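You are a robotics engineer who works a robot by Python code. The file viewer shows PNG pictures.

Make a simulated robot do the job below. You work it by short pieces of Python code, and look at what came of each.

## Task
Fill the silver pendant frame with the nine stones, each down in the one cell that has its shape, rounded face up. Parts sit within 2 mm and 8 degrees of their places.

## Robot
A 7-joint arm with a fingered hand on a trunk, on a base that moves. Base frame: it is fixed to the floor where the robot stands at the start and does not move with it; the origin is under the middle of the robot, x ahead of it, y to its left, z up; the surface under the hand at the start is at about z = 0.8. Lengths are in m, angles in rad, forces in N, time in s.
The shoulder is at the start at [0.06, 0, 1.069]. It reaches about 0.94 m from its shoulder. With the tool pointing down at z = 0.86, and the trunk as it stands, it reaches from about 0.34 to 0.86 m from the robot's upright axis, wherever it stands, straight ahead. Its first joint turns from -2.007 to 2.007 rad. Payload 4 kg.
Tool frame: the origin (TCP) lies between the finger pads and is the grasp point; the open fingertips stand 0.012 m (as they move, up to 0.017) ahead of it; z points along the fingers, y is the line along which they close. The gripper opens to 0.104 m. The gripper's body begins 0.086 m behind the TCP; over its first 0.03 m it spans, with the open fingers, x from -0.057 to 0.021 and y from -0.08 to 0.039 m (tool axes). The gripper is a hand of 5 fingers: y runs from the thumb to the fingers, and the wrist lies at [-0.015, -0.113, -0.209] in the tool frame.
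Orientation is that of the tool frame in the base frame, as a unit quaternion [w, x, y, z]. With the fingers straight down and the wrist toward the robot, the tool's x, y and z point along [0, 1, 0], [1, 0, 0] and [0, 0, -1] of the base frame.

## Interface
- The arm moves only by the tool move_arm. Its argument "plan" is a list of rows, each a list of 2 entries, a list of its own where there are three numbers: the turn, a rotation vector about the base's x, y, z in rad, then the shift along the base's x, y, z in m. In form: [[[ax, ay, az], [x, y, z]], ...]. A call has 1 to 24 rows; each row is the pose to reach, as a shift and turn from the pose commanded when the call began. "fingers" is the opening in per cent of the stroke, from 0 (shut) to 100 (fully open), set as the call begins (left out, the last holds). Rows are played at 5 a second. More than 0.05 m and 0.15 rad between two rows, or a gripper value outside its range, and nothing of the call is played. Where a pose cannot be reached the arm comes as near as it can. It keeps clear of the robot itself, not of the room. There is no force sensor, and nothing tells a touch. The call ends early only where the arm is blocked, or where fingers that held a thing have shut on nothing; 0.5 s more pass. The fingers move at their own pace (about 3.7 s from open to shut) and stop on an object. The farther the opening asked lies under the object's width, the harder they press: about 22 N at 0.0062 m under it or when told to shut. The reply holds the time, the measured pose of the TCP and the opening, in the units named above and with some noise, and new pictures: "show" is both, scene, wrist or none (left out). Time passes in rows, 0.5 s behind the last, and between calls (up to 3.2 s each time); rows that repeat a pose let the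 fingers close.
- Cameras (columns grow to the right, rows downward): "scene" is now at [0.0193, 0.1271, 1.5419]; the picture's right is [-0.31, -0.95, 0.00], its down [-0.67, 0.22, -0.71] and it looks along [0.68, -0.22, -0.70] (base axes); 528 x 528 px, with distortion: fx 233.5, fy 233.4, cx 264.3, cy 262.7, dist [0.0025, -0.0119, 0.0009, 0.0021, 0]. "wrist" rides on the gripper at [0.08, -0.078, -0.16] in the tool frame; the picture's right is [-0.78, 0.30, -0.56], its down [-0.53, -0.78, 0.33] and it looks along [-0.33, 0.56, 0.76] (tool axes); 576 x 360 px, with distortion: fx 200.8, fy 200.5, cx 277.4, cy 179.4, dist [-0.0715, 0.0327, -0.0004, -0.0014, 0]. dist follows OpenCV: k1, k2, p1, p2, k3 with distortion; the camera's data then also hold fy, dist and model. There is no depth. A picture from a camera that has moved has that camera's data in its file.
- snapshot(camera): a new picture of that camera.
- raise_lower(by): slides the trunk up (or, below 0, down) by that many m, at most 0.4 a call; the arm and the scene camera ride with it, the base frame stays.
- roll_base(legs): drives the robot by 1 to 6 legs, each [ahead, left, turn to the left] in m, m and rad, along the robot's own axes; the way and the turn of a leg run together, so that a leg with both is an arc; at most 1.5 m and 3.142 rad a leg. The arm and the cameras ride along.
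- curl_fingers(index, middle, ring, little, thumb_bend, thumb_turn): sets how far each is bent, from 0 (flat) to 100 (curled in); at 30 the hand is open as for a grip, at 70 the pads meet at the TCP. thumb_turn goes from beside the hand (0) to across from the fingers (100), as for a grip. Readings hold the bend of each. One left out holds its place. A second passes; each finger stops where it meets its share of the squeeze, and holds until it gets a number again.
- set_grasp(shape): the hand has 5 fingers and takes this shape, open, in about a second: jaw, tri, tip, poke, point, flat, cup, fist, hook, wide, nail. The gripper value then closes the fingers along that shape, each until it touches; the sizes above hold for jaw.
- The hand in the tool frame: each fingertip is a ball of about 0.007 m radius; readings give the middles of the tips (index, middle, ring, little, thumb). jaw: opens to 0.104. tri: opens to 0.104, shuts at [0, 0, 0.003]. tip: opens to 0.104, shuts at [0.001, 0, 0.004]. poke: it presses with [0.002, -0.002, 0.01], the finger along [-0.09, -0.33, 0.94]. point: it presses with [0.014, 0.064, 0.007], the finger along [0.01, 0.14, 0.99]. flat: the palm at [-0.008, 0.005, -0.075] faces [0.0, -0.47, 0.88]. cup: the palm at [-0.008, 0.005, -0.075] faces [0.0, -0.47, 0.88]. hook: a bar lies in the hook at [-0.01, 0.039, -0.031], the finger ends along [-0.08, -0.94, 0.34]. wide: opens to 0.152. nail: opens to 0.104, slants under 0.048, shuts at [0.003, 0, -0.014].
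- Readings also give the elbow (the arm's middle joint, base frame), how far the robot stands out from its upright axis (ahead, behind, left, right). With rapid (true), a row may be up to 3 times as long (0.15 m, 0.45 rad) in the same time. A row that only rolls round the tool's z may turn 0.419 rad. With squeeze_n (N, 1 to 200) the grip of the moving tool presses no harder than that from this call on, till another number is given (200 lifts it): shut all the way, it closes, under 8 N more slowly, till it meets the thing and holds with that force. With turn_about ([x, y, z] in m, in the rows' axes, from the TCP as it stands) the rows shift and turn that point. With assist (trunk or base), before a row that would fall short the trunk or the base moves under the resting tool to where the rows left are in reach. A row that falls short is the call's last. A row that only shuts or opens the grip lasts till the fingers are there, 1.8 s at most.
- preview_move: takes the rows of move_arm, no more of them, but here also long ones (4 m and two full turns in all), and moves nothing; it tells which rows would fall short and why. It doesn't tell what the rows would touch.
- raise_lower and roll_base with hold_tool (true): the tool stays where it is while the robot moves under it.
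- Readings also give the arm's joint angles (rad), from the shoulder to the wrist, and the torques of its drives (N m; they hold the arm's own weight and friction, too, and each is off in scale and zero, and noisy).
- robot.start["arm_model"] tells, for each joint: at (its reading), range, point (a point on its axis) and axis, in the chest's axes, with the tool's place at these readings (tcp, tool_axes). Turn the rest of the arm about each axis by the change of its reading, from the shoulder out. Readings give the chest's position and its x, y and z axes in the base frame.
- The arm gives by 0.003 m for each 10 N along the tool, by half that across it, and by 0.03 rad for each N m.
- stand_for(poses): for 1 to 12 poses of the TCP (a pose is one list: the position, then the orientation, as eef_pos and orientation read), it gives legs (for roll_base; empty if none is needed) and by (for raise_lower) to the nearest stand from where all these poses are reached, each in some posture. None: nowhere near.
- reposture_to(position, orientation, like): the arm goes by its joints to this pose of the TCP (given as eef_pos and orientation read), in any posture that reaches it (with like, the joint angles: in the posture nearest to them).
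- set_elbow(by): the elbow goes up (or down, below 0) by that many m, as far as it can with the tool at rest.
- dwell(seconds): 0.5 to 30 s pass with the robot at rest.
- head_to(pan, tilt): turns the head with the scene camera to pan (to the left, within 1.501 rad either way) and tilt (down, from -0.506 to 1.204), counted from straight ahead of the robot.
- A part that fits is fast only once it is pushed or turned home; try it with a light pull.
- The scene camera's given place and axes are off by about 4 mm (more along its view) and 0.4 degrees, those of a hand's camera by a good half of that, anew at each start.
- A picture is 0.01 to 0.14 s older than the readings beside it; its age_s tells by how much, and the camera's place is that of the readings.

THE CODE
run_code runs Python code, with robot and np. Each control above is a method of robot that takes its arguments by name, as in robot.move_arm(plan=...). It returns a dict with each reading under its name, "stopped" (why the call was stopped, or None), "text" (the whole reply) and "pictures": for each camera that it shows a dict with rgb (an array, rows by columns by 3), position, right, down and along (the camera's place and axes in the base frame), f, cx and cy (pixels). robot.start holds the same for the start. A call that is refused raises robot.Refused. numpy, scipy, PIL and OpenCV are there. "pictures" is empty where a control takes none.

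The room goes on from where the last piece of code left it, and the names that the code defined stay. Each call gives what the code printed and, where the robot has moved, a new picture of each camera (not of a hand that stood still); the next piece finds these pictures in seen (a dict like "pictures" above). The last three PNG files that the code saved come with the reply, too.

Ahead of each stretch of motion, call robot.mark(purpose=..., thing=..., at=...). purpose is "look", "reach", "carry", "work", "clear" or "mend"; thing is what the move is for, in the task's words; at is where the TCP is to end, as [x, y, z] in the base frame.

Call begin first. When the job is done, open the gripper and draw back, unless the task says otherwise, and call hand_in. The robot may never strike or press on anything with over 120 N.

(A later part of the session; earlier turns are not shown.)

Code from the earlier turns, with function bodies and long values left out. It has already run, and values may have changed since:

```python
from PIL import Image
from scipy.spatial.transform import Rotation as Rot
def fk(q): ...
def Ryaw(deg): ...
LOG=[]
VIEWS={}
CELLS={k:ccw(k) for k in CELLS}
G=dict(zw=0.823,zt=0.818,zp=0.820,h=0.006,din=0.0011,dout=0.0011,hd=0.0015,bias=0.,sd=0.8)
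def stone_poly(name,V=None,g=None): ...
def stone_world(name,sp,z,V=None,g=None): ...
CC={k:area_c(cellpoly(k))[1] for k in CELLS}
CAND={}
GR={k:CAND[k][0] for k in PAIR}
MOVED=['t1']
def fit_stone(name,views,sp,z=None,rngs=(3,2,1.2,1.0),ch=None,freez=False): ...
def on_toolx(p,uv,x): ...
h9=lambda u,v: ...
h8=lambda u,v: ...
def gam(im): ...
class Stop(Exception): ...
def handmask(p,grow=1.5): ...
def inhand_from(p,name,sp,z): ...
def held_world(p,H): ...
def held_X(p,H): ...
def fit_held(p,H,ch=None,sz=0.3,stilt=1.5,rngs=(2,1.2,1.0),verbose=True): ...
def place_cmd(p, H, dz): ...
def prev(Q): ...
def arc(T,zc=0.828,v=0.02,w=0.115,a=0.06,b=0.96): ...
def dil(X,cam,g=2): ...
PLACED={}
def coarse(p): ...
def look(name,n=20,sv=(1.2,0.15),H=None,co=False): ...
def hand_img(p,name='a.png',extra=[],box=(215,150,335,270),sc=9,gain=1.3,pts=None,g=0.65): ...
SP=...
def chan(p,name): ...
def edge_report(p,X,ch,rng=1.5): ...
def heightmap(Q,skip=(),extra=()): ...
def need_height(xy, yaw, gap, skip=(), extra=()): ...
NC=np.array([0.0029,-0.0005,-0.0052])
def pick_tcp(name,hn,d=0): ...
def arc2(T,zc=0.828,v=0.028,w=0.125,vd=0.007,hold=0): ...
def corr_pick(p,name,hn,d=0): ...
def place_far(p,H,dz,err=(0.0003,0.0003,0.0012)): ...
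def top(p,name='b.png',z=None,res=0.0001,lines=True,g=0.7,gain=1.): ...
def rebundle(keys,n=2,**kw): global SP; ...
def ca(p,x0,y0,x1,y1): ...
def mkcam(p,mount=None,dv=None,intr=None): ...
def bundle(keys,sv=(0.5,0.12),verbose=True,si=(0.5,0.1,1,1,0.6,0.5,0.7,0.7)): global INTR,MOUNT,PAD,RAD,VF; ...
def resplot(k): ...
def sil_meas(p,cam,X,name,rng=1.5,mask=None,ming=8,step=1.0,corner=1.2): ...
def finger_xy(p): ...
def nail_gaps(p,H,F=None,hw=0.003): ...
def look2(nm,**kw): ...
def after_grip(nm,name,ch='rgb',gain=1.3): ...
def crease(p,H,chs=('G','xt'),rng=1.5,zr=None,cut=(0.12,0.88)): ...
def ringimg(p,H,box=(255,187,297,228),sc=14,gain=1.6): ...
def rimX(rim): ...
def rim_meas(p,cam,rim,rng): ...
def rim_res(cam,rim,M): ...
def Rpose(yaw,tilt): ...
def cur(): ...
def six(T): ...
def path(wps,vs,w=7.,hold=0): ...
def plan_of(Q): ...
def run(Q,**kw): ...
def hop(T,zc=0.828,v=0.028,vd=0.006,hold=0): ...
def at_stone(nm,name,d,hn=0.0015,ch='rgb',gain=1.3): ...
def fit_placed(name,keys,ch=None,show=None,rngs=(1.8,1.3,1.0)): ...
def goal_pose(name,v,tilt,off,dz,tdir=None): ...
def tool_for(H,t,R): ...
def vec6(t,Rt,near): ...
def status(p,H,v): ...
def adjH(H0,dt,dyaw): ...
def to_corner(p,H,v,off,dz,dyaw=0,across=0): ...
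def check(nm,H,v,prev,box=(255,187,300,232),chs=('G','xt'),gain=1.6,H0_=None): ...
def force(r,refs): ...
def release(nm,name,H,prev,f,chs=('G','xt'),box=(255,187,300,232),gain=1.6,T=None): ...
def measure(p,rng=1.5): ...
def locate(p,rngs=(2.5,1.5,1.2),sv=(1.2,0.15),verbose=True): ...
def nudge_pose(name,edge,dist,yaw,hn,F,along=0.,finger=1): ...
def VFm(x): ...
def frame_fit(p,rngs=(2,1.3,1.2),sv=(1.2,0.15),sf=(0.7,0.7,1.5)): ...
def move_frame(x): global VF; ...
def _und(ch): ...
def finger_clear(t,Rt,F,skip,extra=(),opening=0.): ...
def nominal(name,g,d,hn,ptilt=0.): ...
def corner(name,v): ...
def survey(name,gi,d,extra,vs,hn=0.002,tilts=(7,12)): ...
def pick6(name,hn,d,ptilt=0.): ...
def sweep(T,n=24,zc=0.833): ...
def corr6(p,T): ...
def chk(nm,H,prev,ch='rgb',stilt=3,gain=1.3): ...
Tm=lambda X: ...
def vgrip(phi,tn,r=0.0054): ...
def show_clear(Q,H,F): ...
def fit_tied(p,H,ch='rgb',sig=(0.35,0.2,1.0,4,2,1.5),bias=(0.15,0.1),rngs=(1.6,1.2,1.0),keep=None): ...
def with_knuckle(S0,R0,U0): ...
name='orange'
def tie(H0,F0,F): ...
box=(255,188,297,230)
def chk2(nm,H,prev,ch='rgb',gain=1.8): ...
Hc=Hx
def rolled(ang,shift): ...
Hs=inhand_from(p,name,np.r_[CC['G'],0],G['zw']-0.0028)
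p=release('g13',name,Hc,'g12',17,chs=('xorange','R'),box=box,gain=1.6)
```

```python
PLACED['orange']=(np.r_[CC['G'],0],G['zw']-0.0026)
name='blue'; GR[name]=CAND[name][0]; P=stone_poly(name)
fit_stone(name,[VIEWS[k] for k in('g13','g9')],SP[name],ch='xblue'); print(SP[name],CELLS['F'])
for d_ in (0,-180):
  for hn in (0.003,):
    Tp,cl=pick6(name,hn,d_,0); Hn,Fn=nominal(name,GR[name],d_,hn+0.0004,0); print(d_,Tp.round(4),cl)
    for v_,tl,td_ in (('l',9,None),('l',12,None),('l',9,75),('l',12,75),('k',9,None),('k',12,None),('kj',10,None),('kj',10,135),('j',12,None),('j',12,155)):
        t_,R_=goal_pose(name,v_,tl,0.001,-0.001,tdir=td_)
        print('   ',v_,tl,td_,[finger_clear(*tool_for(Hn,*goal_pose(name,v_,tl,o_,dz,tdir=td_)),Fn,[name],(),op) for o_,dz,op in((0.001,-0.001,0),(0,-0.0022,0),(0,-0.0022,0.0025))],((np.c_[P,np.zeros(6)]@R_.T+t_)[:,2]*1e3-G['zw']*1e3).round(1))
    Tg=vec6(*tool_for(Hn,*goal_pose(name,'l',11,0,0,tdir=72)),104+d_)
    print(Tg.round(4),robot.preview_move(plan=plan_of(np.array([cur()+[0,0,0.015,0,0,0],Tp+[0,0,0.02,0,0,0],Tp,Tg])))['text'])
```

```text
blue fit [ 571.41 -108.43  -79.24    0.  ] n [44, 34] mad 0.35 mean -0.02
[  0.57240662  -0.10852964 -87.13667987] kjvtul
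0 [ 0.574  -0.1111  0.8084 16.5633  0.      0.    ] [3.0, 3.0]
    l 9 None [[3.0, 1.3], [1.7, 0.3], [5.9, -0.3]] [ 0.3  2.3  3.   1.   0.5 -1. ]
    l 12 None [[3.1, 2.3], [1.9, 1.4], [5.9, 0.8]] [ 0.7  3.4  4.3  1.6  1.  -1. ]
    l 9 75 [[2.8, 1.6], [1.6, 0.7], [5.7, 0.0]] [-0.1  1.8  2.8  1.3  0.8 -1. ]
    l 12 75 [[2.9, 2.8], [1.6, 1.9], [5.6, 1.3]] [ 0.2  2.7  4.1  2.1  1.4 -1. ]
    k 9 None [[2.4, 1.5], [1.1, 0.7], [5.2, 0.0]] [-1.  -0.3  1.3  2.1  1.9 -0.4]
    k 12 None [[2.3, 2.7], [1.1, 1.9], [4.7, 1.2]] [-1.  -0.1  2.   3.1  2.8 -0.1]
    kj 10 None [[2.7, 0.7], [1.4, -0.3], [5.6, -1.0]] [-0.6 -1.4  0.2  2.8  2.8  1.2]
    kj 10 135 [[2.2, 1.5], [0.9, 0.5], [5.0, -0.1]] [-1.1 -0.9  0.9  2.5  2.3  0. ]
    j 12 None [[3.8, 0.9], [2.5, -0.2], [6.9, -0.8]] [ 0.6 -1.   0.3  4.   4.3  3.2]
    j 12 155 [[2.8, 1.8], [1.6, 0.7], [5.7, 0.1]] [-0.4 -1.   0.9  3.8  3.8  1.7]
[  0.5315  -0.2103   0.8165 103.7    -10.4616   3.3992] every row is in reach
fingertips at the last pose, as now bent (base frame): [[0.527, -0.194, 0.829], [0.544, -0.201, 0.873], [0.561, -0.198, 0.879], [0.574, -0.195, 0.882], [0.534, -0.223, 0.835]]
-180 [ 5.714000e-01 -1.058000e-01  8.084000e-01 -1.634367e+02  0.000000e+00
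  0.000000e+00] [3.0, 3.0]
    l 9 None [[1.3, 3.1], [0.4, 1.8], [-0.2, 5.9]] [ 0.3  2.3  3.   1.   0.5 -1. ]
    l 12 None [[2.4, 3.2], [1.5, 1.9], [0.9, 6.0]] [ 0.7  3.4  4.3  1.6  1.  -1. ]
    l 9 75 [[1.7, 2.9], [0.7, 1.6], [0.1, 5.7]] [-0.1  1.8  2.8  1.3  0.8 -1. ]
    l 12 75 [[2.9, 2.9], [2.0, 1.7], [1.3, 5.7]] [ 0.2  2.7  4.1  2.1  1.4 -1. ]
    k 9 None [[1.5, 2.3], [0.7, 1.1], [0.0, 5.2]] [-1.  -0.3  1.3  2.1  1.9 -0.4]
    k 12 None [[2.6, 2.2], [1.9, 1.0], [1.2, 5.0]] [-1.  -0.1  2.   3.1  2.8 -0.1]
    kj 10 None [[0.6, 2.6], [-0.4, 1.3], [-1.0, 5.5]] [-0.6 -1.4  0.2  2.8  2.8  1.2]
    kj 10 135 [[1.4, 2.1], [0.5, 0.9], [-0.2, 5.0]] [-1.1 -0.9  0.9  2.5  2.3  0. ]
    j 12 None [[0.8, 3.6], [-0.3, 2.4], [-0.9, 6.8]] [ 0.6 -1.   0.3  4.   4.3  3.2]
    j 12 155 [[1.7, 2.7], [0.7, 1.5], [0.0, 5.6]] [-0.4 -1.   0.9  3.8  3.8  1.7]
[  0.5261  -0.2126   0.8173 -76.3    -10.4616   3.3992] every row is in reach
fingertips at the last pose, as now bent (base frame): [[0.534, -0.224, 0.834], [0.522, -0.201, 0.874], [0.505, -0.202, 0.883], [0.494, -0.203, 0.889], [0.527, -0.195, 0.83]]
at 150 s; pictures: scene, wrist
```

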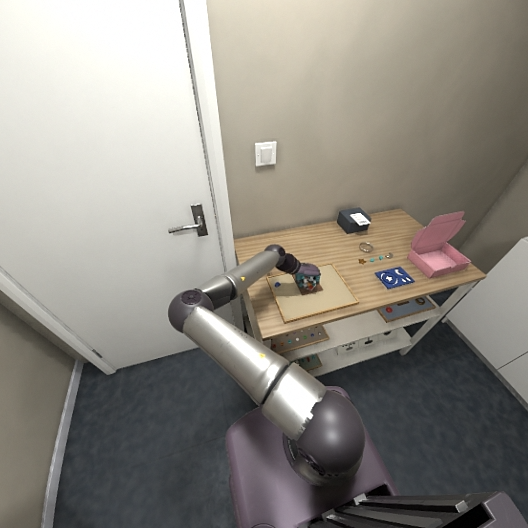

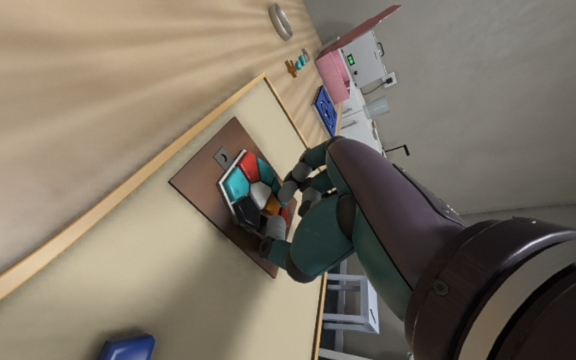

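```python
HN=0.003
Tp,cl=pick6(name,HN,0,0); Th=Tp+[0,0,0.009,0,0,0]
robot.mark(purpose='reach',thing='blue stone',at=Tp[:3].tolist())
c=cur(); A=c+[0.0005,0.0003,0.009,0,0.3,-0.6]; Mid=c+0.33*(Th-c); Mid[2]=0.840; Mid[4:]=c[4:]+0.7*(Th-c)[4:]
Q=path([A,Mid],[0.005,0.02]); print(len(Q))
r=run(Q)
p=look2('g14',co=True); frame_fit(p)
Hs=inhand_from(p,'orange',np.r_[CC['G'],0],G['zw']-0.003); crease(p,Hs,('xorange',),rng=2.5)
sp,M=fit_stone(name,[p],SP[name],ch='rgb'); fit_stone(name,[p],SP[name],ch='xblue')
top(p,gain=1.1);
```

```text
9
t 152.8 stopped None pos [0.539, -0.1914, 0.8402] err mm [ 0.2 -1.1  0.2] rot err deg [ 0.02 -0.1  -0.46] w 0.0188
  bend [72.0, 93.0, 95.0, 96.0, 50.0, 100.0] tips [[0.0033, 0.0157, -0.0147], [-0.0081, -0.0036, -0.048], [-0.0254, -0.0072, -0.0552], [-0.0356, -0.0078, -0.0631], [0.0027, -0.0172, -0.0154]] 
  q [-0.454, 0.965, -0.939, 1.833, 0.892, 0.271, -0.021] tau [0.86, -15.56, -5.71, -3.98, 0.0, -0.67, 0.01] chest [0.0009, 0.0021, 1.0693] base [-0.0001, -0.0015, 0.005]
settled err mm [ 0.04 -0.57  0.63] deg [ 0.01 -0.13 -0.34]
[-1.   0.5  0.   0.   0.   0. ]
dv [-0.63  0.29 -0.48 -0.08 -0.36  0.22] n 9 265 ridge 0.067 cost 0.38 stone pts {'blue': 90}
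vision tcp [ 0.5382 -0.1906  0.8402] err [-0.6  -0.28  0.15] rot [-0.06 -0.5  -0.12]
frame shift at pin mm, turn deg [-0.19  0.31 -0.07] dv [-0.72  0.31 -0.52 -0.09 -0.4   0.19] n 5 ridge 0.057 cost 0.37
   xorange st: k=9 off=-0.58 ang=-0.4 sd=0.09 | tv: k=15 off=1.79 ang=3.9 sd=0.17
blue fit [ 572.6 -108.6  -86.7    0. ] n [90] mad 0.15 mean 0.04
blue fit [ 572.67 -109.02  -87.17   -0.  ] n [87] mad 0.09 mean -0.17
at 153 s; pictures: scene, wrist, b.png
```

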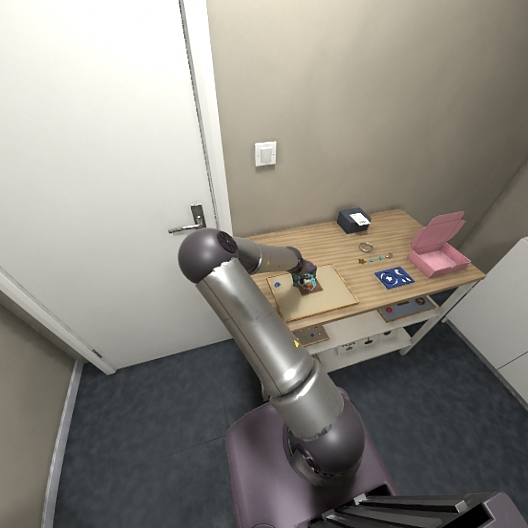

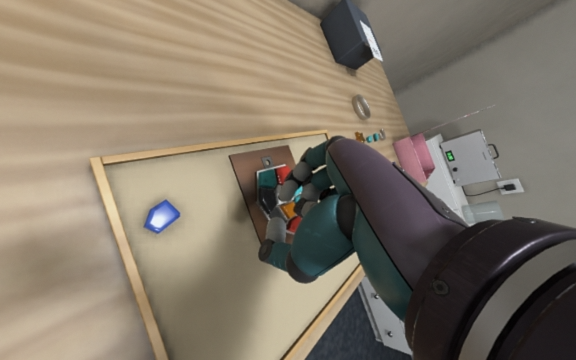

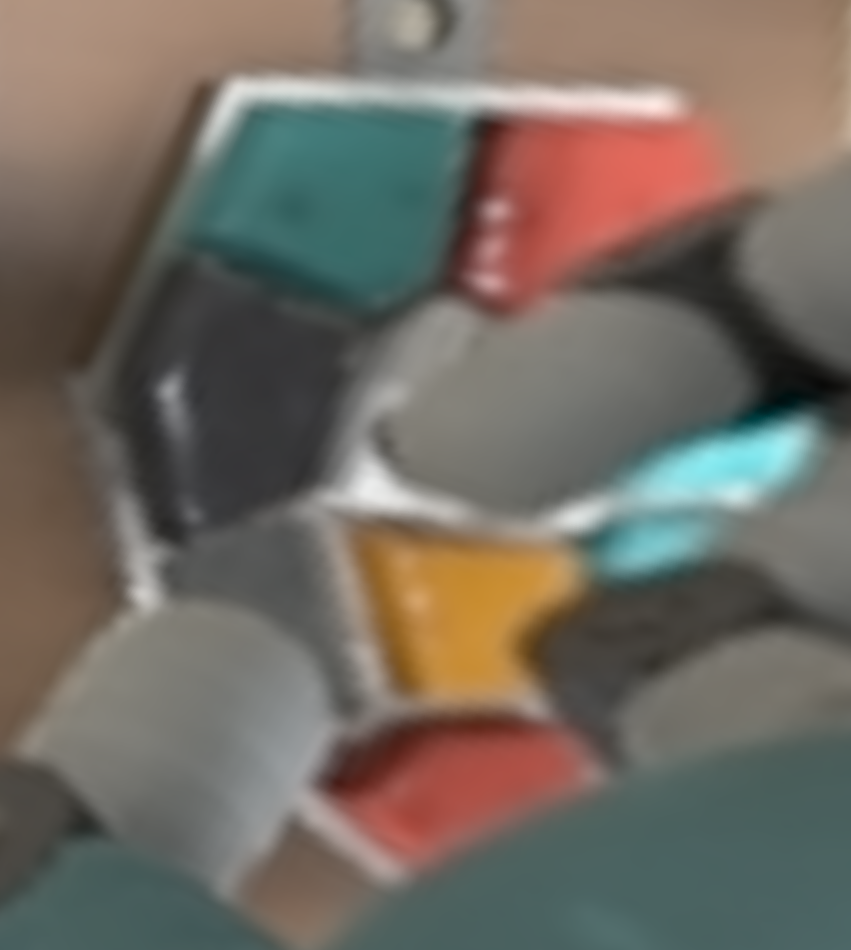

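```python
c=cur(); B=Th-0.02*(Th-c); B[2]=Th[2]+0.008; Mid=c+0.7*(Th-c); Mid[2]=0.835
Q=path([Mid,B,Th],[0.022,0.014,0.005]); print(len(Q))
r=run(Q,fingers=21)
MOVED.append(name)
p=look2('f1',co=True); old=SP[name].copy()
sp,M=fit_stone(name,[p],SP[name],ch='xblue',rngs=(2,1.2,1.0)); print('was',(old*[1e3,1e3,1]).round(2)); sp2,M=fit_stone(name,[p],SP[name],ch='rgb',rngs=(2,1.2,1.0)); fit_stone(name,[p],SP[name],ch='blue',rngs=(2,1.2,1.0)); F=finger_xy(p); print((F*1e3).round(2).tolist())
print(finger_clear(Tp[:3],Ryaw(Tp[3]),F,[name]))
hand_img(p,extra=[stone_world(name,sp2,G['zt'])],pts=M[0],box=(240,173,315,253),sc=12,gain=1.3);
```

```text
13
t 156.2 stopped None pos [0.5745, -0.1111, 0.818] err mm [ 0.5 -0.   0.6] rot err deg [ 0.11  0.34 -0.3 ] w 0.0222
  bend [72.0, 93.0, 95.0, 96.0, 50.0, 100.0] tips [[0.0031, 0.0179, -0.0138], [-0.0078, -0.0038, -0.0462], [-0.0254, -0.0072, -0.0552], [-0.0356, -0.0078, -0.0631], [0.0019, -0.0183, -0.0159]] 
  q [0.805, 0.871, 0.571, 1.778, 0.208, 0.103, -1.002] tau [0.0, -16.35, 3.68, -4.61, 0.14, -0.43, 0.06] chest [0.0023, 0.0001, 1.0696] base [-0.0001, -0.0015, 0.005]
settled err mm [-0.51 -1.07  0.17] deg [ 0.23  0.25 -0.27]
[0.5 1.  0.  0.  0.  0. ]
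dv [ 0.38  0.6  -0.9  -0.31 -0.09  0.06] n 27 122 ridge 0.037 cost 0.31 stone pts {}
  frame-only shift [-0.01 -0.04] ridge 0.024
vision tcp [ 0.5739 -0.1116  0.8167] err [-0.14 -0.5  -0.72] rot [-0.08  0.16 -0.21]
blue fit [ 573.08 -108.54  -88.63   -0.  ] n [41] mad 0.13 mean -0.16
was [ 572.41 -108.53  -87.14]
blue fit [ 573.14 -108.48  -87.47   -0.  ] n [51] mad 0.13 mean -0.14
blue fit [ 573.16 -108.39  -87.03   -0.  ] n [50] mad 0.09 mean -0.06
[[2.92, 18.06], [2.65, -17.96]]
[3.0, 3.0]
at 156 s; pictures: scene, wrist, a.png
```

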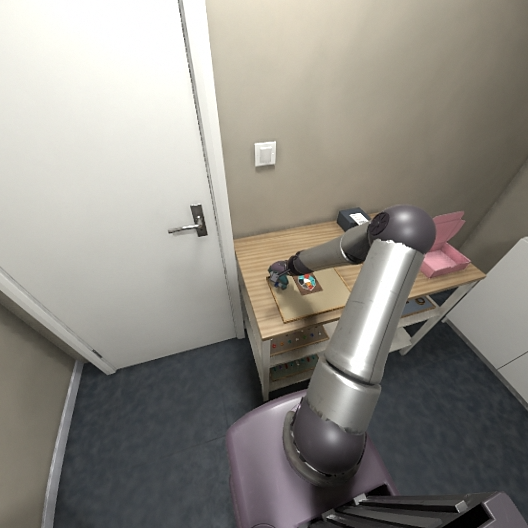

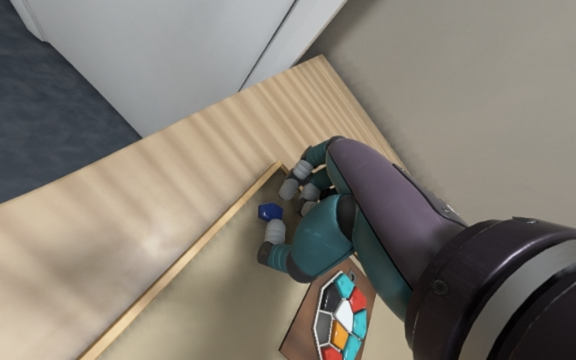

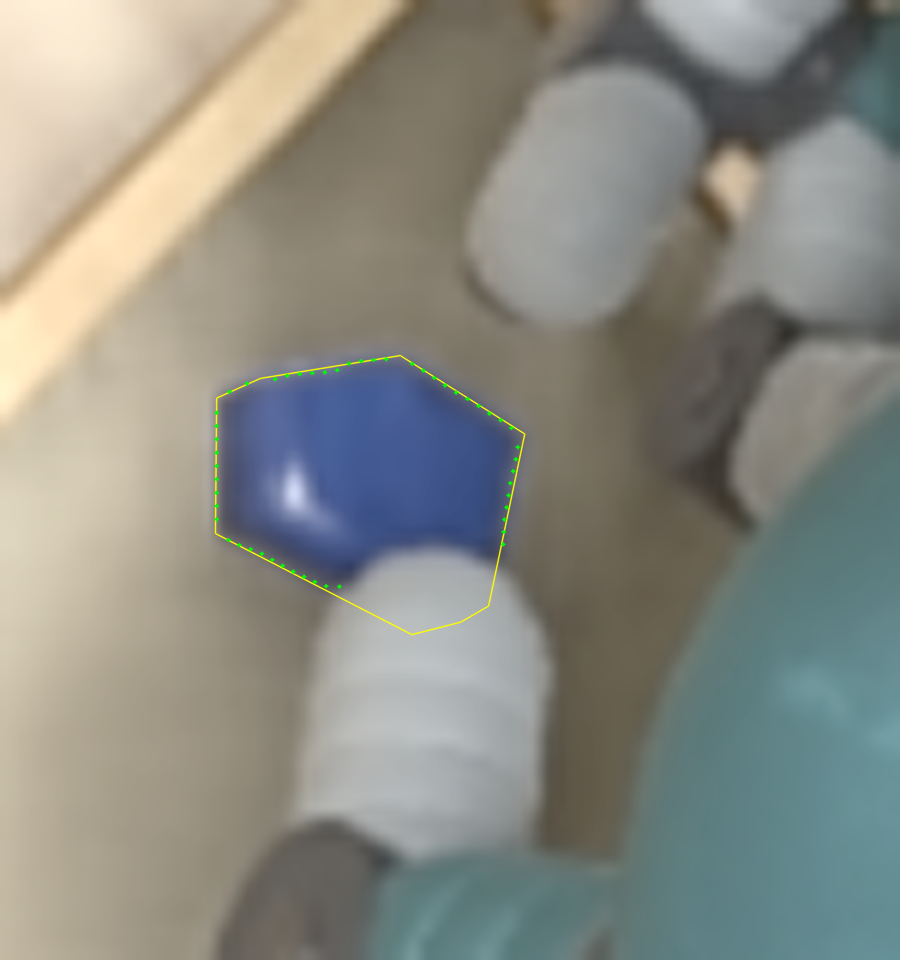

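```python
MOVED.remove(name); p=look2('f1',co=True); sp2,M=fit_stone(name,[p],SP[name],ch='blue',rngs=(2,1.2,1.0))
Tp,cl=pick6(name,HN,0,0); Tp[:2]+=sp2[:2]-SP[name][:2]; Tp[:3]+=-Ryaw(Tp[3])[:,0]*0.0009-Ryaw(Tp[3])[:,1]*0.0008
T=corr6(p,Tp); T[2]-=0.0009
ref=[LOG[-1]]
r=run(path([T],0.003))
p=look2('f2',co=True)
sp,M=fit_stone(name,[p],SP[name],ch='blue',rngs=(1.5,1.2,1.0))
H0=inhand_from(p,name,sp,G['zt']); hn=(H0['t'][2]-NC[2])*1e3; F=finger_xy(p); gaps=nail_gaps(p,H0,hw=0.0005); kx=(H0['R']@np.r_[P[0],0.003]+H0['t'])[0]*1e3
print('in hand',H0['t'].round(4),'nail height',round(hn,1),'fingers',(F*1e3).round(2).tolist(),'gaps',gaps.round(2),'k x',round(kx,1),force(LOG[-1],ref))
MOVED.append(name)
if 2.4<hn<3.4 and abs(gaps[1]-gaps[0]-2)<2.8 and kx>6:
    r=run(np.array([cur()]),fingers=0,squeeze_n=5); SP[name]=sp
    p,H0=after_grip('f3',name,ch='blue')
else: hand_img(p,extra=[stone_world(name,sp,G['zt'])],pts=M[0],box=(240,173,315,253),sc=12,gain=1.3)
```

```text
settled err mm [-0.51 -1.07  0.17] deg [ 0.23  0.25 -0.27]
[0.5 1.  0.  0.  0.  0. ]
dv [ 0.28  0.49 -1.54 -0.53  0.01  0.13] n 27 170 ridge 0.049 cost 0.36 stone pts {'blue': 48}
  frame-only shift [ 0.03 -0.06] ridge 0.035
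vision tcp [ 0.5738 -0.1117  0.816 ] err [-0.2  -0.63 -1.36] rot [-0.3   0.26 -0.14]
blue fit [ 572.72 -108.35  -87.05   -0.  ] n [51] mad 0.11 mean -0.11
correction [-0.   -0.28 -7.64  0.14  0.3  -0.26]
t 157.3 stopped None pos [0.5763, -0.1118, 0.8098] err mm [ 2.3 -0.4  1. ] rot err deg [ 0.14  0.18 -0.3 ] w 0.0222
  bend [72.0, 93.0, 95.0, 96.0, 50.0, 100.0] tips [[0.0031, 0.0179, -0.0138], [-0.0078, -0.0038, -0.0462], [-0.0254, -0.0072, -0.0552], [-0.0356, -0.0078, -0.0631], [0.0019, -0.0183, -0.0159]] 
  q [0.803, 0.892, 0.569, 1.773, 0.202, 0.089, -1.007] tau [0.53, -16.13, 3.37, -4.05, 0.11, -0.44, 0.08] chest [0.0023, 0.0001, 1.0696] base [-0.0001, -0.0015, 0.005]
settled err mm [ 1.26  0.51 -0.48] deg [ 0.16  0.22 -0.28]
[ 0.  -2.5  0.   0.   0.   0. ]
dv [-0.87 -1.24  0.22 -0.5   0.    0.09] n 45 175 ridge 0.025 cost 0.37 stone pts {'blue': 38}
  frame-only shift [ 0.04 -0.04] ridge 0.022
vision tcp [ 0.5744 -0.1121  0.8086] err [ 0.43 -0.77 -0.25] rot [-0.33  0.22 -0.19]
blue fit [ 572.71 -108.25  -87.42    0.  ] n [46] mad 0.12 mean -0.05
in hand [ 0.0042 -0.0006 -0.0023] nail height 3.2 fingers [[2.85, 18.06], [2.55, -17.91]] gaps [9.9  9.04] k x 7.1 [0.5 0.3 0.4]
at 157 s; pictures: scene, wrist, a.png
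```

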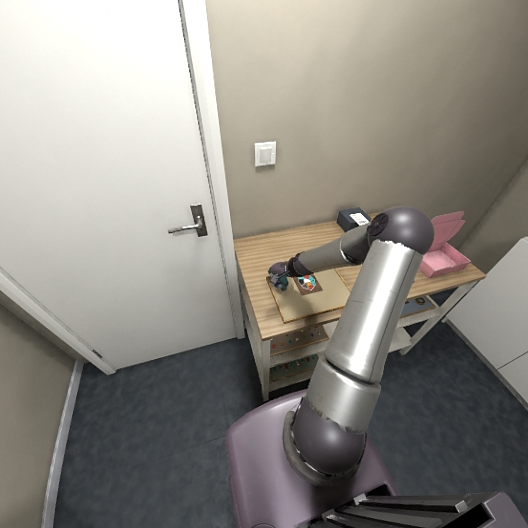

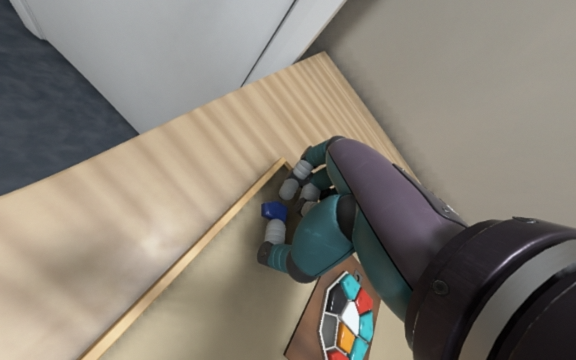

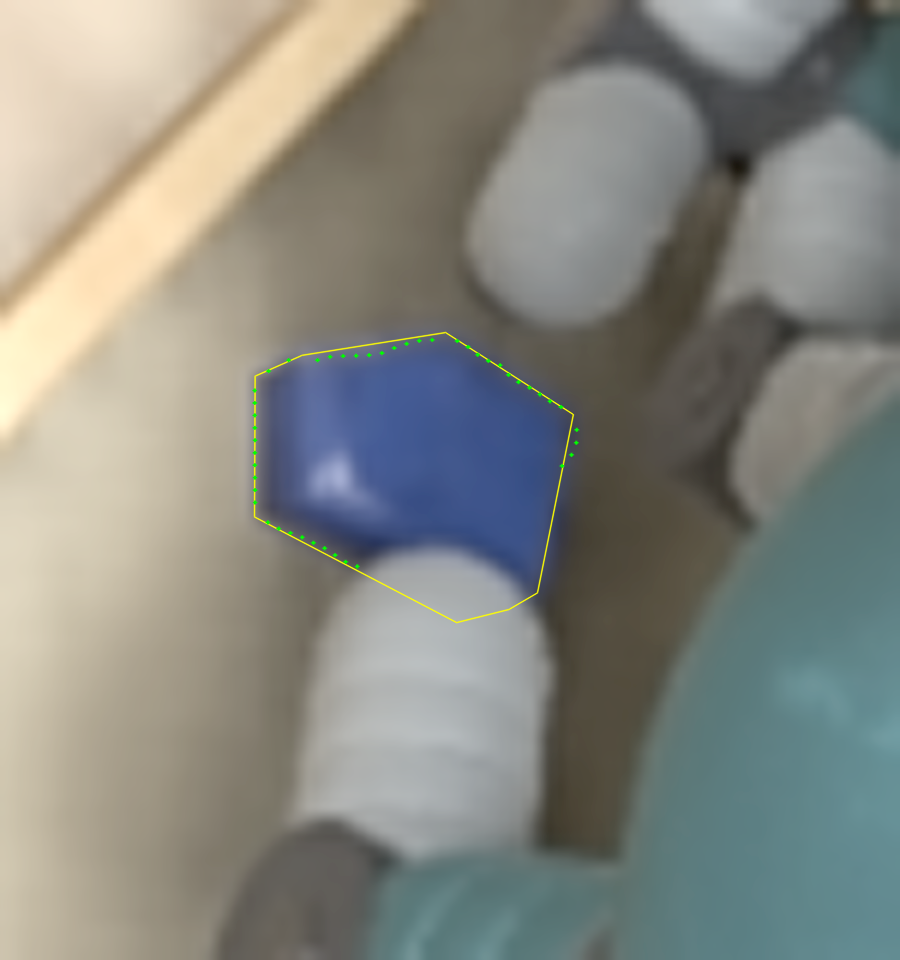

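```python
for k in ('d10','b7','b8','b10','g1','g2','g3','g4','g14','f1','f2'):
    q=VIEWS[k]; rd=q['read']; pos=np.array(rd['chest position'])+np.array(rd['chest axes']).T@fk(np.array(rd['joint angles']))[0] if fk(np.array(rd['joint angles']))[0][2]<0.3 else fk(np.array(rd['joint angles']))[0]
    print(k,'fk-vision',((pos-mkcam(q)['t'])*1e3).round(1),'read-vision',((np.array(rd['eef_pos'])-mkcam(q)['t'])*1e3).round(1),q['dv'][3:].round(2))
x_=frame_fit(p); p_=look2('f2',co=True); x_=frame_fit(p_); x_=frame_fit(p_,sv=(1.5,0.06))
```

```text
d10 fk-vision [0.1 1.  1.1] read-vision [1.  0.3 1.9] [-0.05  0.08  0.14]
b7 fk-vision [0.4 1.8 0.8] read-vision [-0.1 -0.   0.9] [-0.11 -0.23  0.02]
b8 fk-vision [0.9 1.4 0.9] read-vision [0.1 0.3 0.1] [-0.14 -0.2   0.06]
b10 fk-vision [0.8 0.9 1.6] read-vision [-0.1  0.1 -0.3] [-0.17 -0.28 -0.02]
g1 fk-vision [ 2.  -0.8  0.7] read-vision [0.6 0.2 0. ] [ 0.01 -0.05  0.02]
g2 fk-vision [ 1.3 -0.4  0.5] read-vision [ 0.4 -1.7 -0.1] [-0.1   0.1   0.07]
g3 fk-vision [ 1.5 -0.5  0.5] read-vision [ 0.4 -1.7 -0.2] [-0.09  0.13  0.07]
g4 fk-vision [ 1.6 -0.6  0.7] read-vision [ 0.2 -1.7 -0. ] [0.07 0.09 0.04]
g14 fk-vision [0.2 1.3 1.1] read-vision [ 0.8 -0.8  0. ] [-0.08 -0.36  0.22]
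f1 fk-vision [ 1.5 -0.3  2.4] read-vision [0.7 0.6 2. ] [-0.53  0.01  0.13]
f2 fk-vision [ 1.4 -0.2  1.9] read-vision [1.9 0.3 1.2] [-0.5   0.    0.09]
frame shift at pin mm, turn deg [-0.45  0.1  -0.27] dv [-1.05 -1.27  0.05 -0.46 -0.1   0.06] n 46 ridge 0.033 cost 0.29
settled err mm [ 1.26  0.51 -0.48] deg [ 0.16  0.22 -0.28]
[ 0.  -2.5  0.   0.   0.   0. ]
dv [-0.84 -1.11  0.62 -0.36 -0.04  0.07] n 47 139 ridge 0.02 cost 0.34 stone pts {}
  frame-only shift [ 0.01 -0.02] ridge 0.026
vision tcp [ 0.5744 -0.112   0.809 ] err [ 0.44 -0.62  0.14] rot [-0.2   0.19 -0.21]
frame shift at pin mm, turn deg [ 0.11  0.11 -0.26] dv [-0.54 -1.21  0.12 -0.44 -0.11  0.08] n 45 ridge 0.034 cost 0.27
frame shift at pin mm, turn deg [ 0.11  0.15 -0.29] dv [-0.49 -1.12  0.65 -0.08 -0.02  0.03] n 44 ridge 0.044 cost 0.3
at 157 s; pictures: none, as the robot has not moved
```

```python
move_frame(np.array([0.1,0.13,-0.25]))
T=cur()+[-0.0007,-0.0002,-0.0012,0,0,0]
r=run(np.array([T,T]),fingers=0,squeeze_n=5); SP[name]=sp
p=look2('f3',co=True,sv=(1.5,0.06)); F0=finger_xy(p)
sp,M=fit_stone(name,[p],SP[name],ch='rgb',rngs=(2,1.2,1.0)); fit_stone(name,[p],sp,ch='xblue',rngs=(1.5,1.2,1.0)); fit_stone(name,[p],sp,ch='blue',rngs=(1.5,1.2,1.0))
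H0=inhand_from(p,name,sp,G['zt']); print('in hand',H0['t'].round(4),'nail height',round((H0['t'][2]-NC[2])*1e3,1),(F0*1e3).round(2).tolist(),nail_gaps(p,H0,hw=0.0005).round(2))
rd=p['read']; print('fk-vision',((np.array(rd['chest position'])+np.array(rd['chest axes']).T@fk(np.array(rd['joint angles']))[0]-mkcam(p)['t'])*1e3).round(1))
hand_img(p,extra=[stone_world(name,sp,G['zt'])],pts=M[0],box=(250,183,305,243),sc=16,gain=1.4);
```

```text
t 158.3 stopped None pos [0.5751, -0.1114, 0.8078] err mm [1.8 0.2 0.2] rot err deg [ 0.18  0.44 -0.3 ] w 0.014
  bend [73.0, 95.0, 97.0, 98.0, 50.0, 100.0] tips [[0.003, 0.0133, -0.0134], [-0.0081, -0.0037, -0.0495], [-0.0246, -0.0071, -0.058], [-0.0361, -0.0081, -0.0643], [0.0031, -0.0147, -0.0162]] 
  q [0.805, 0.895, 0.571, 1.777, 0.201, 0.086, -1.007] tau [0.33, -16.35, 3.49, -3.5, 0.12, -0.3, 0.02] chest [0.0021, 0.0001, 1.0697] base [-0.0001, -0.0015, 0.005]
settled err mm [-0.1   0.51  0.79] deg [ 0.32  0.27 -0.3 ]
[ 0.5 -1.   0.   0.   0.   0. ]
dv [ 0.51 -0.75 -0.52 -0.05 -0.01  0.04] n 29 113 ridge 0.042 cost 0.33 stone pts {}
  frame-only shift [ 0.   -0.02] ridge 0.051
vision tcp [ 0.5737 -0.1118  0.8079] err [ 0.41 -0.26  0.27] rot [ 0.27  0.26 -0.26]
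blue fit [ 572.85 -107.92  -84.03    0.  ] n [38] mad 0.14 mean 0.04
blue fit [ 572.37 -108.5   -88.57   -0.  ] n [35] mad 0.08 mean -0.17
blue fit [ 572.13 -108.42  -88.42   -0.  ] n [29] mad 0.12 mean -0.06
in hand [ 0.004   0.0003 -0.0029] nail height 2.6 [[3.5, 13.21], [2.97, -14.57]] [4.16 6.49]
fk-vision [0.4 0.7 1.2]
at 158 s; pictures: scene, wrist, a.png
```

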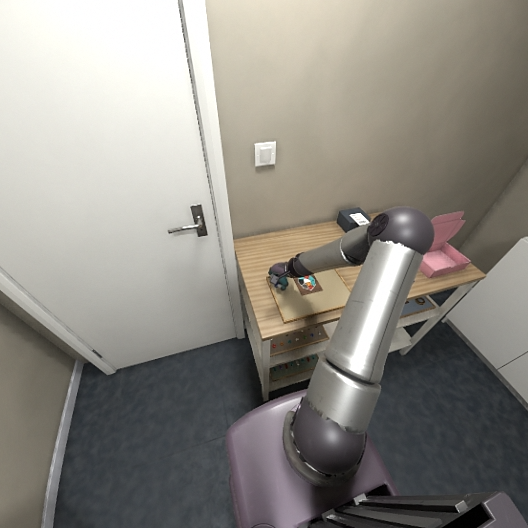

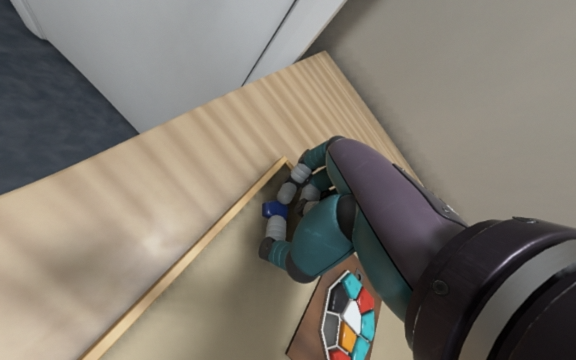

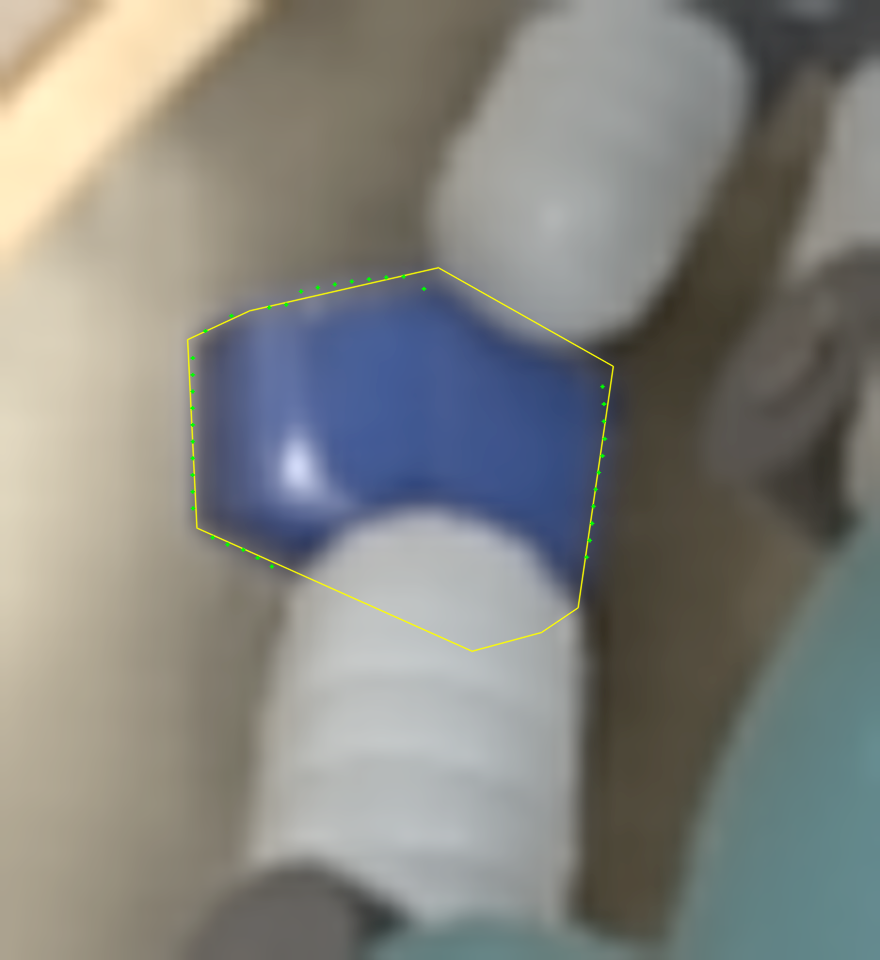

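```python
sp=np.array([0.57238,-0.10838,-87.6]); SP[name]=sp
H0=adjH(inhand_from(p,name,sp,G['zt']),(-0.28,0.3,0.6),0); print(nail_gaps(p,H0,hw=0.0005).round(2))
v='l'; tilt=11; td=72
Tg=vec6(*tool_for(H0,*goal_pose(name,v,tilt,0.001,0.0035,tdir=td)),104)
robot.mark(purpose='carry',thing='blue stone',at=Tg[:3].tolist())
r=run(path([cur()+[0,0,0.013,0,0,0]],0.004))
p=look2('f4',H=H0,co=True,sv=(1.5,0.08)); F=finger_xy(p); print((F*1e3).round(2).tolist())
box=(253,188,297,232); ims=[ringimg(VIEWS['f3'],H0,box=box,gain=1.4)]; Hs_=[]
for ch,b_ in (('blue',0.0),('xblue',-0.17)):
    H1=fit_tied(p,tie(H0,F0,F),ch=ch,sig=(0.4,0.2,1.0,3,3,1.5),bias=(b_,0.1)); print(nail_gaps(p,H1,hw=0.0005).round(2)); Hs_.append(H1)
    for k in ('f3','f4'): edge_report(VIEWS[k],held_X(VIEWS[k],H0),ch)
    ims.append(hand_img(p,'a.png',extra=[held_X(p,H1)],pts=H1['M'],box=box,sc=14,gain=1.4))
Image.fromarray(np.hstack(ims)).save('a.png')
```

```text
[4.49 6.2 ]
t 159.6 stopped None pos [0.5753, -0.1114, 0.8214] err mm [2.  0.2 0.8] rot err deg [ 0.14  0.18 -0.39] w 0.013
  bend [73.0, 99.0, 100.0, 100.0, 50.0, 100.0] tips [[0.003, 0.0133, -0.0134], [-0.0078, -0.0031, -0.0569], [-0.0249, -0.0062, -0.0639], [-0.0354, -0.0055, -0.0689], [0.003, -0.015, -0.0148]] 
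  q [0.806, 0.86, 0.571, 1.78, 0.206, 0.112, -0.995] tau [-0.13, -16.94, 3.25, -4.15, 0.21, -0.36, 0.12] chest [0.0023, 0.0001, 1.0696] base [-0.0001, -0.0015, 0.005]
settled err mm [-0.57 -1.06  1.56] deg [ 0.21  0.11 -0.23]
[1. 1. 0. 0. 0. 0.]
dv [ 1.22  0.23 -1.17 -0.14 -0.08  0.02] n 28 124 ridge 0.028 cost 0.31 stone pts {}
  frame-only shift [0.02 0.03] ridge 0.029
vision tcp [ 0.574  -0.1124  0.821 ] err [ 0.66 -0.79  0.39] rot [ 0.07  0.03 -0.21]
[[3.63, 13.34], [3.18, -14.39]]
tied fit [-0.03 -0.06  0.7  -3.2  -0.55 -0.27 -0.03] sd [0.21 0.17 0.38 2.07 2.09 0.91 0.08] n 41 mad 0.14
[4.53 6.12]
blue n-118: k=12 off=-0.01 ang=-1.1 sd=0.59 | n180: k=10 off=0.07 ang=0.3 sd=0.01 | n99: k=10 off=-0.52 ang=1.7 sd=0.22 | n57: k=8 off=-0.01 ang=8.4 sd=0.32
blue n-11: k=11 off=-0.40 ang=0.6 sd=0.19 | n-118: k=11 off=-0.38 ang=3.2 sd=0.42 | n180: k=10 off=0.65 ang=-0.4 sd=0.03 | n99: k=10 off=-0.30 ang=0.9 sd=0.16 | n57: k=10 off=-0.05 ang=4.6 sd=0.42
tied fit [ 0.18  0.03  0.2  -1.18 -1.52  0.25 -0.2 ] sd [0.21 0.17 0.39 2.14 2.11 0.98 0.08] n 40 mad 0.19
[4.43 6.21]
xblue n-11: k=13 off=-0.02 ang=4.6 sd=0.06 | n-118: k=6 off=-1.06 ang=7.9 sd=0.08 | n180: k=10 off=-0.14 ang=-0.4 sd=0.02 | n99: k=10 off=-0.03 ang=-1.5 sd=0.02 | n57: k=11 off=-0.53 ang=3.5 sd=0.10
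xblue n-11: k=13 off=-0.37 ang=2.7 sd=0.05 | n-118: k=6 off=-0.76 ang=6.5 sd=0.05 | n180: k=10 off=0.51 ang=0.8 sd=0.08 | n99: k=10 off=-0.01 ang=-1.1 sd=0.04 | n57: k=11 off=-0.56 ang=4.5 sd=0.13
at 160 s; pictures: scene, wrist, a.png
```

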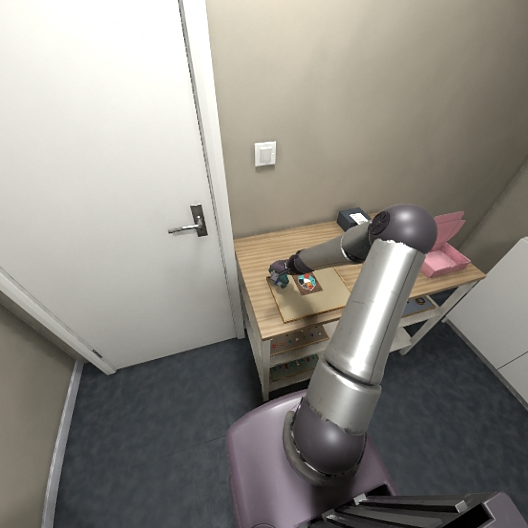

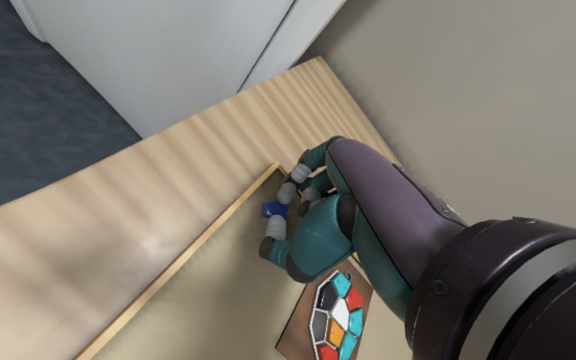

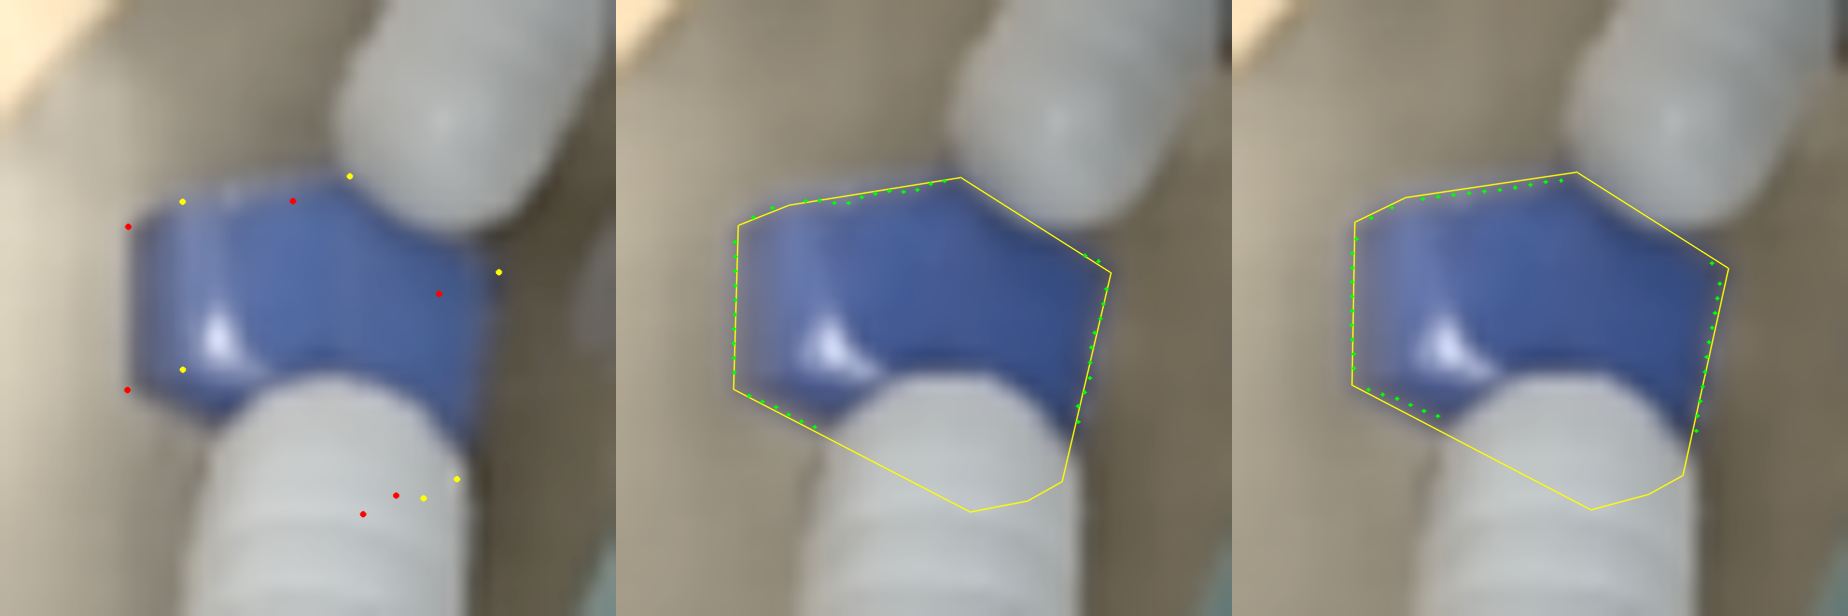

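```python
def meanH(L): h=dict(L[0]); h['t']=np.mean([a['t'] for a in L],0); h['R']=Rot.from_matrix([a['R'] for a in L]).mean().as_matrix(); return h
H1=meanH(Hs_); H=H1; F1=F
Tg=vec6(*tool_for(H,*goal_pose(name,v,tilt,0.0012,0.0038,tdir=td)),104)-[0,-0.001,0.0002,0,0,0]; print(Tg)
print([finger_clear(*tool_for(H,*goal_pose(name,v,tilt,o_,dz,tdir=td)),F,[name],(),op) for o_,dz,op in((0.001,-0.001,0),(0,-0.0022,0),(0,-0.0022,0.0025))])
robot.mark(purpose='carry',thing='blue stone',at=Tg[:3].tolist())
c=cur(); A=c+0.2*(Tg-c); A[2]=0.825; Mid=c+0.65*(Tg-c); Mid[2]=0.830; B=c+0.985*(Tg-c); B[2]=Tg[2]+0.006
Q=path([A,Mid,B,Tg],[0.015,0.02,0.015,0.003],w=7.5)
o_=show_clear(Q,H,F); assert o_[:-2].min()>5
pv=robot.preview_move(plan=plan_of(Q))['text']; assert pv.startswith('every row'),pv
r=run(Q)
p=look2('f5',H=H,co=True); F=finger_xy(p); print((F*1e3).round(2).tolist()); status(p,H,v); frame_fit(p)
Hs_=[]; ims=[ringimg(p,H,box=box,gain=1.4)]
for ch,b_ in (('rgb',0.05),('xblue',-0.17)):
    H2=fit_tied(p,tie(H1,F1,F),ch=ch,sig=(0.5,0.2,1.0,3,4,1.5),bias=(b_,0.1)); print(nail_gaps(p,H2,hw=0.0005).round(2)); Hs_.append(H2); status(p,H2,v)
    ims.append(hand_img(p,'a.png',extra=[held_X(p,H2)],pts=H2['M'],box=box,sc=14,gain=1.4))
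for k in ('f4','f5'): edge_report(VIEWS[k],held_X(VIEWS[k],H),'xblue')
Image.fromarray(np.hstack(ims)).save('a.png')
```

```text
[  0.53203072  -0.21083388   0.82036985 104.07527998 -13.08854286
   4.15415102]
[[2.8, 2.7], [1.6, 1.8], [1.1, 1.1]]
16 [[16.2 18.  19.3 20.3 21.2 22.1 22.7 23.2 23.  22.3 20.8 19.8 14.1 12.5
   9.3  7.4]
 [16.3 18.4 20.  21.3 22.6 23.7 24.8 25.5 24.  18.8 14.7 19.3 15.6 13.2
   9.7  7.7]
 [12.1 14.1 15.4 16.5 17.6 18.6 19.4 19.8 19.9 19.6 10.1  8.6 10.4  8.8
  10.   7.1]]
t 163.3 stopped None pos [0.5324, -0.2111, 0.821] err mm [ 0.4 -0.3  0.6] rot err deg [-0.51 -0.07 -0.27] w 0.013
  bend [73.0, 99.0, 100.0, 100.0, 50.0, 100.0] tips [[0.003, 0.0133, -0.0134], [-0.0078, -0.0031, -0.0569], [-0.0249, -0.0062, -0.0639], [-0.0354, -0.0055, -0.0689], [0.003, -0.015, -0.0148]] 
  q [0.799, 1.148, 0.658, 1.126, -0.314, 1.361, -2.025] tau [0.16, -20.18, 3.95, -5.05, 0.61, 0.49, -0.01] chest [0.0026, -0.0002, 1.0693] base [-0.0001, -0.0015, 0.005]
settled err mm [-0.92 -1.18 -0.64] deg [-0.34  0.07 -0.26]
[1. 1. 0. 0. 0. 0.]
dv [1.14 0.56 0.57 0.16 0.06 0.05] n 59 242 ridge 0.082 cost 0.22 stone pts {}
  frame-only shift [-0.01  0.03] ridge 0.083
vision tcp [ 0.5322 -0.2114  0.8203] err [ 0.21 -0.58 -0.08] rot [-0.18  0.14 -0.21]
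[[3.11, 13.96], [3.22, -14.37]]
corner off: xyz [-0.33 -0.66  3.48] along -0.73 across -0.02 turn -0.2 base z {'k': 4.8, 'j': 7.1, 'v': 8.3, 't': 6.3, 'u': 5.7, 'l': 3.5}
frame shift at pin mm, turn deg [-0.04 -0.16  0.  ] dv [1.09 0.46 0.56 0.22 0.01 0.03] n 57 ridge 0.074 cost 0.2
tied fit [ 0.06  0.02 -0.1  -5.54 -0.86 -0.71  0.01] sd [0.22 0.18 0.4  2.06 2.63 0.95 0.08] n 40 mad 0.34
[4.84 6.55]
corner off: xyz [-0.1   0.08  4.41] along 0.03 across 0.12 turn -0.94 base z {'k': 5.5, 'j': 7.0, 'v': 7.3, 't': 5.6, 'u': 5.3, 'l': 4.4}
tied fit [-0.17  0.1  -0.97  4.95  8.58 -1.26 -0.25] sd [0.22 0.18 0.4  1.79 1.59 0.93 0.09] n 41 mad 0.1
[4.69 6.55]
corner off: xyz [-0.58 -0.84  2.31] along -1.01 across 0.12 turn -0.75 base z {'k': 5.4, 'j': 9.8, 'v': 11.3, 't': 6.5, 'u': 5.5, 'l': 2.3}
xblue n-13: k=13 off=0.05 ang=3.9 sd=0.05 | n-117: k=7 off=-0.84 ang=6.8 sd=0.05 | n179: k=10 off=-0.00 ang=1.2 sd=0.09 | n99: k=10 off=-0.14 ang=-1.2 sd=0.04 | n58: k=11 off=-0.51 ang=4.0 sd=0.13
xblue n-13: k=13 off=0.14 ang=5.6 sd=0.06 | n99: k=10 off=0.00 ang=-0.2 sd=0.05 | n58: k=11 off=-0.41 ang=5.8 sd=0.13
at 163 s; pictures: scene, wrist, a.png
```

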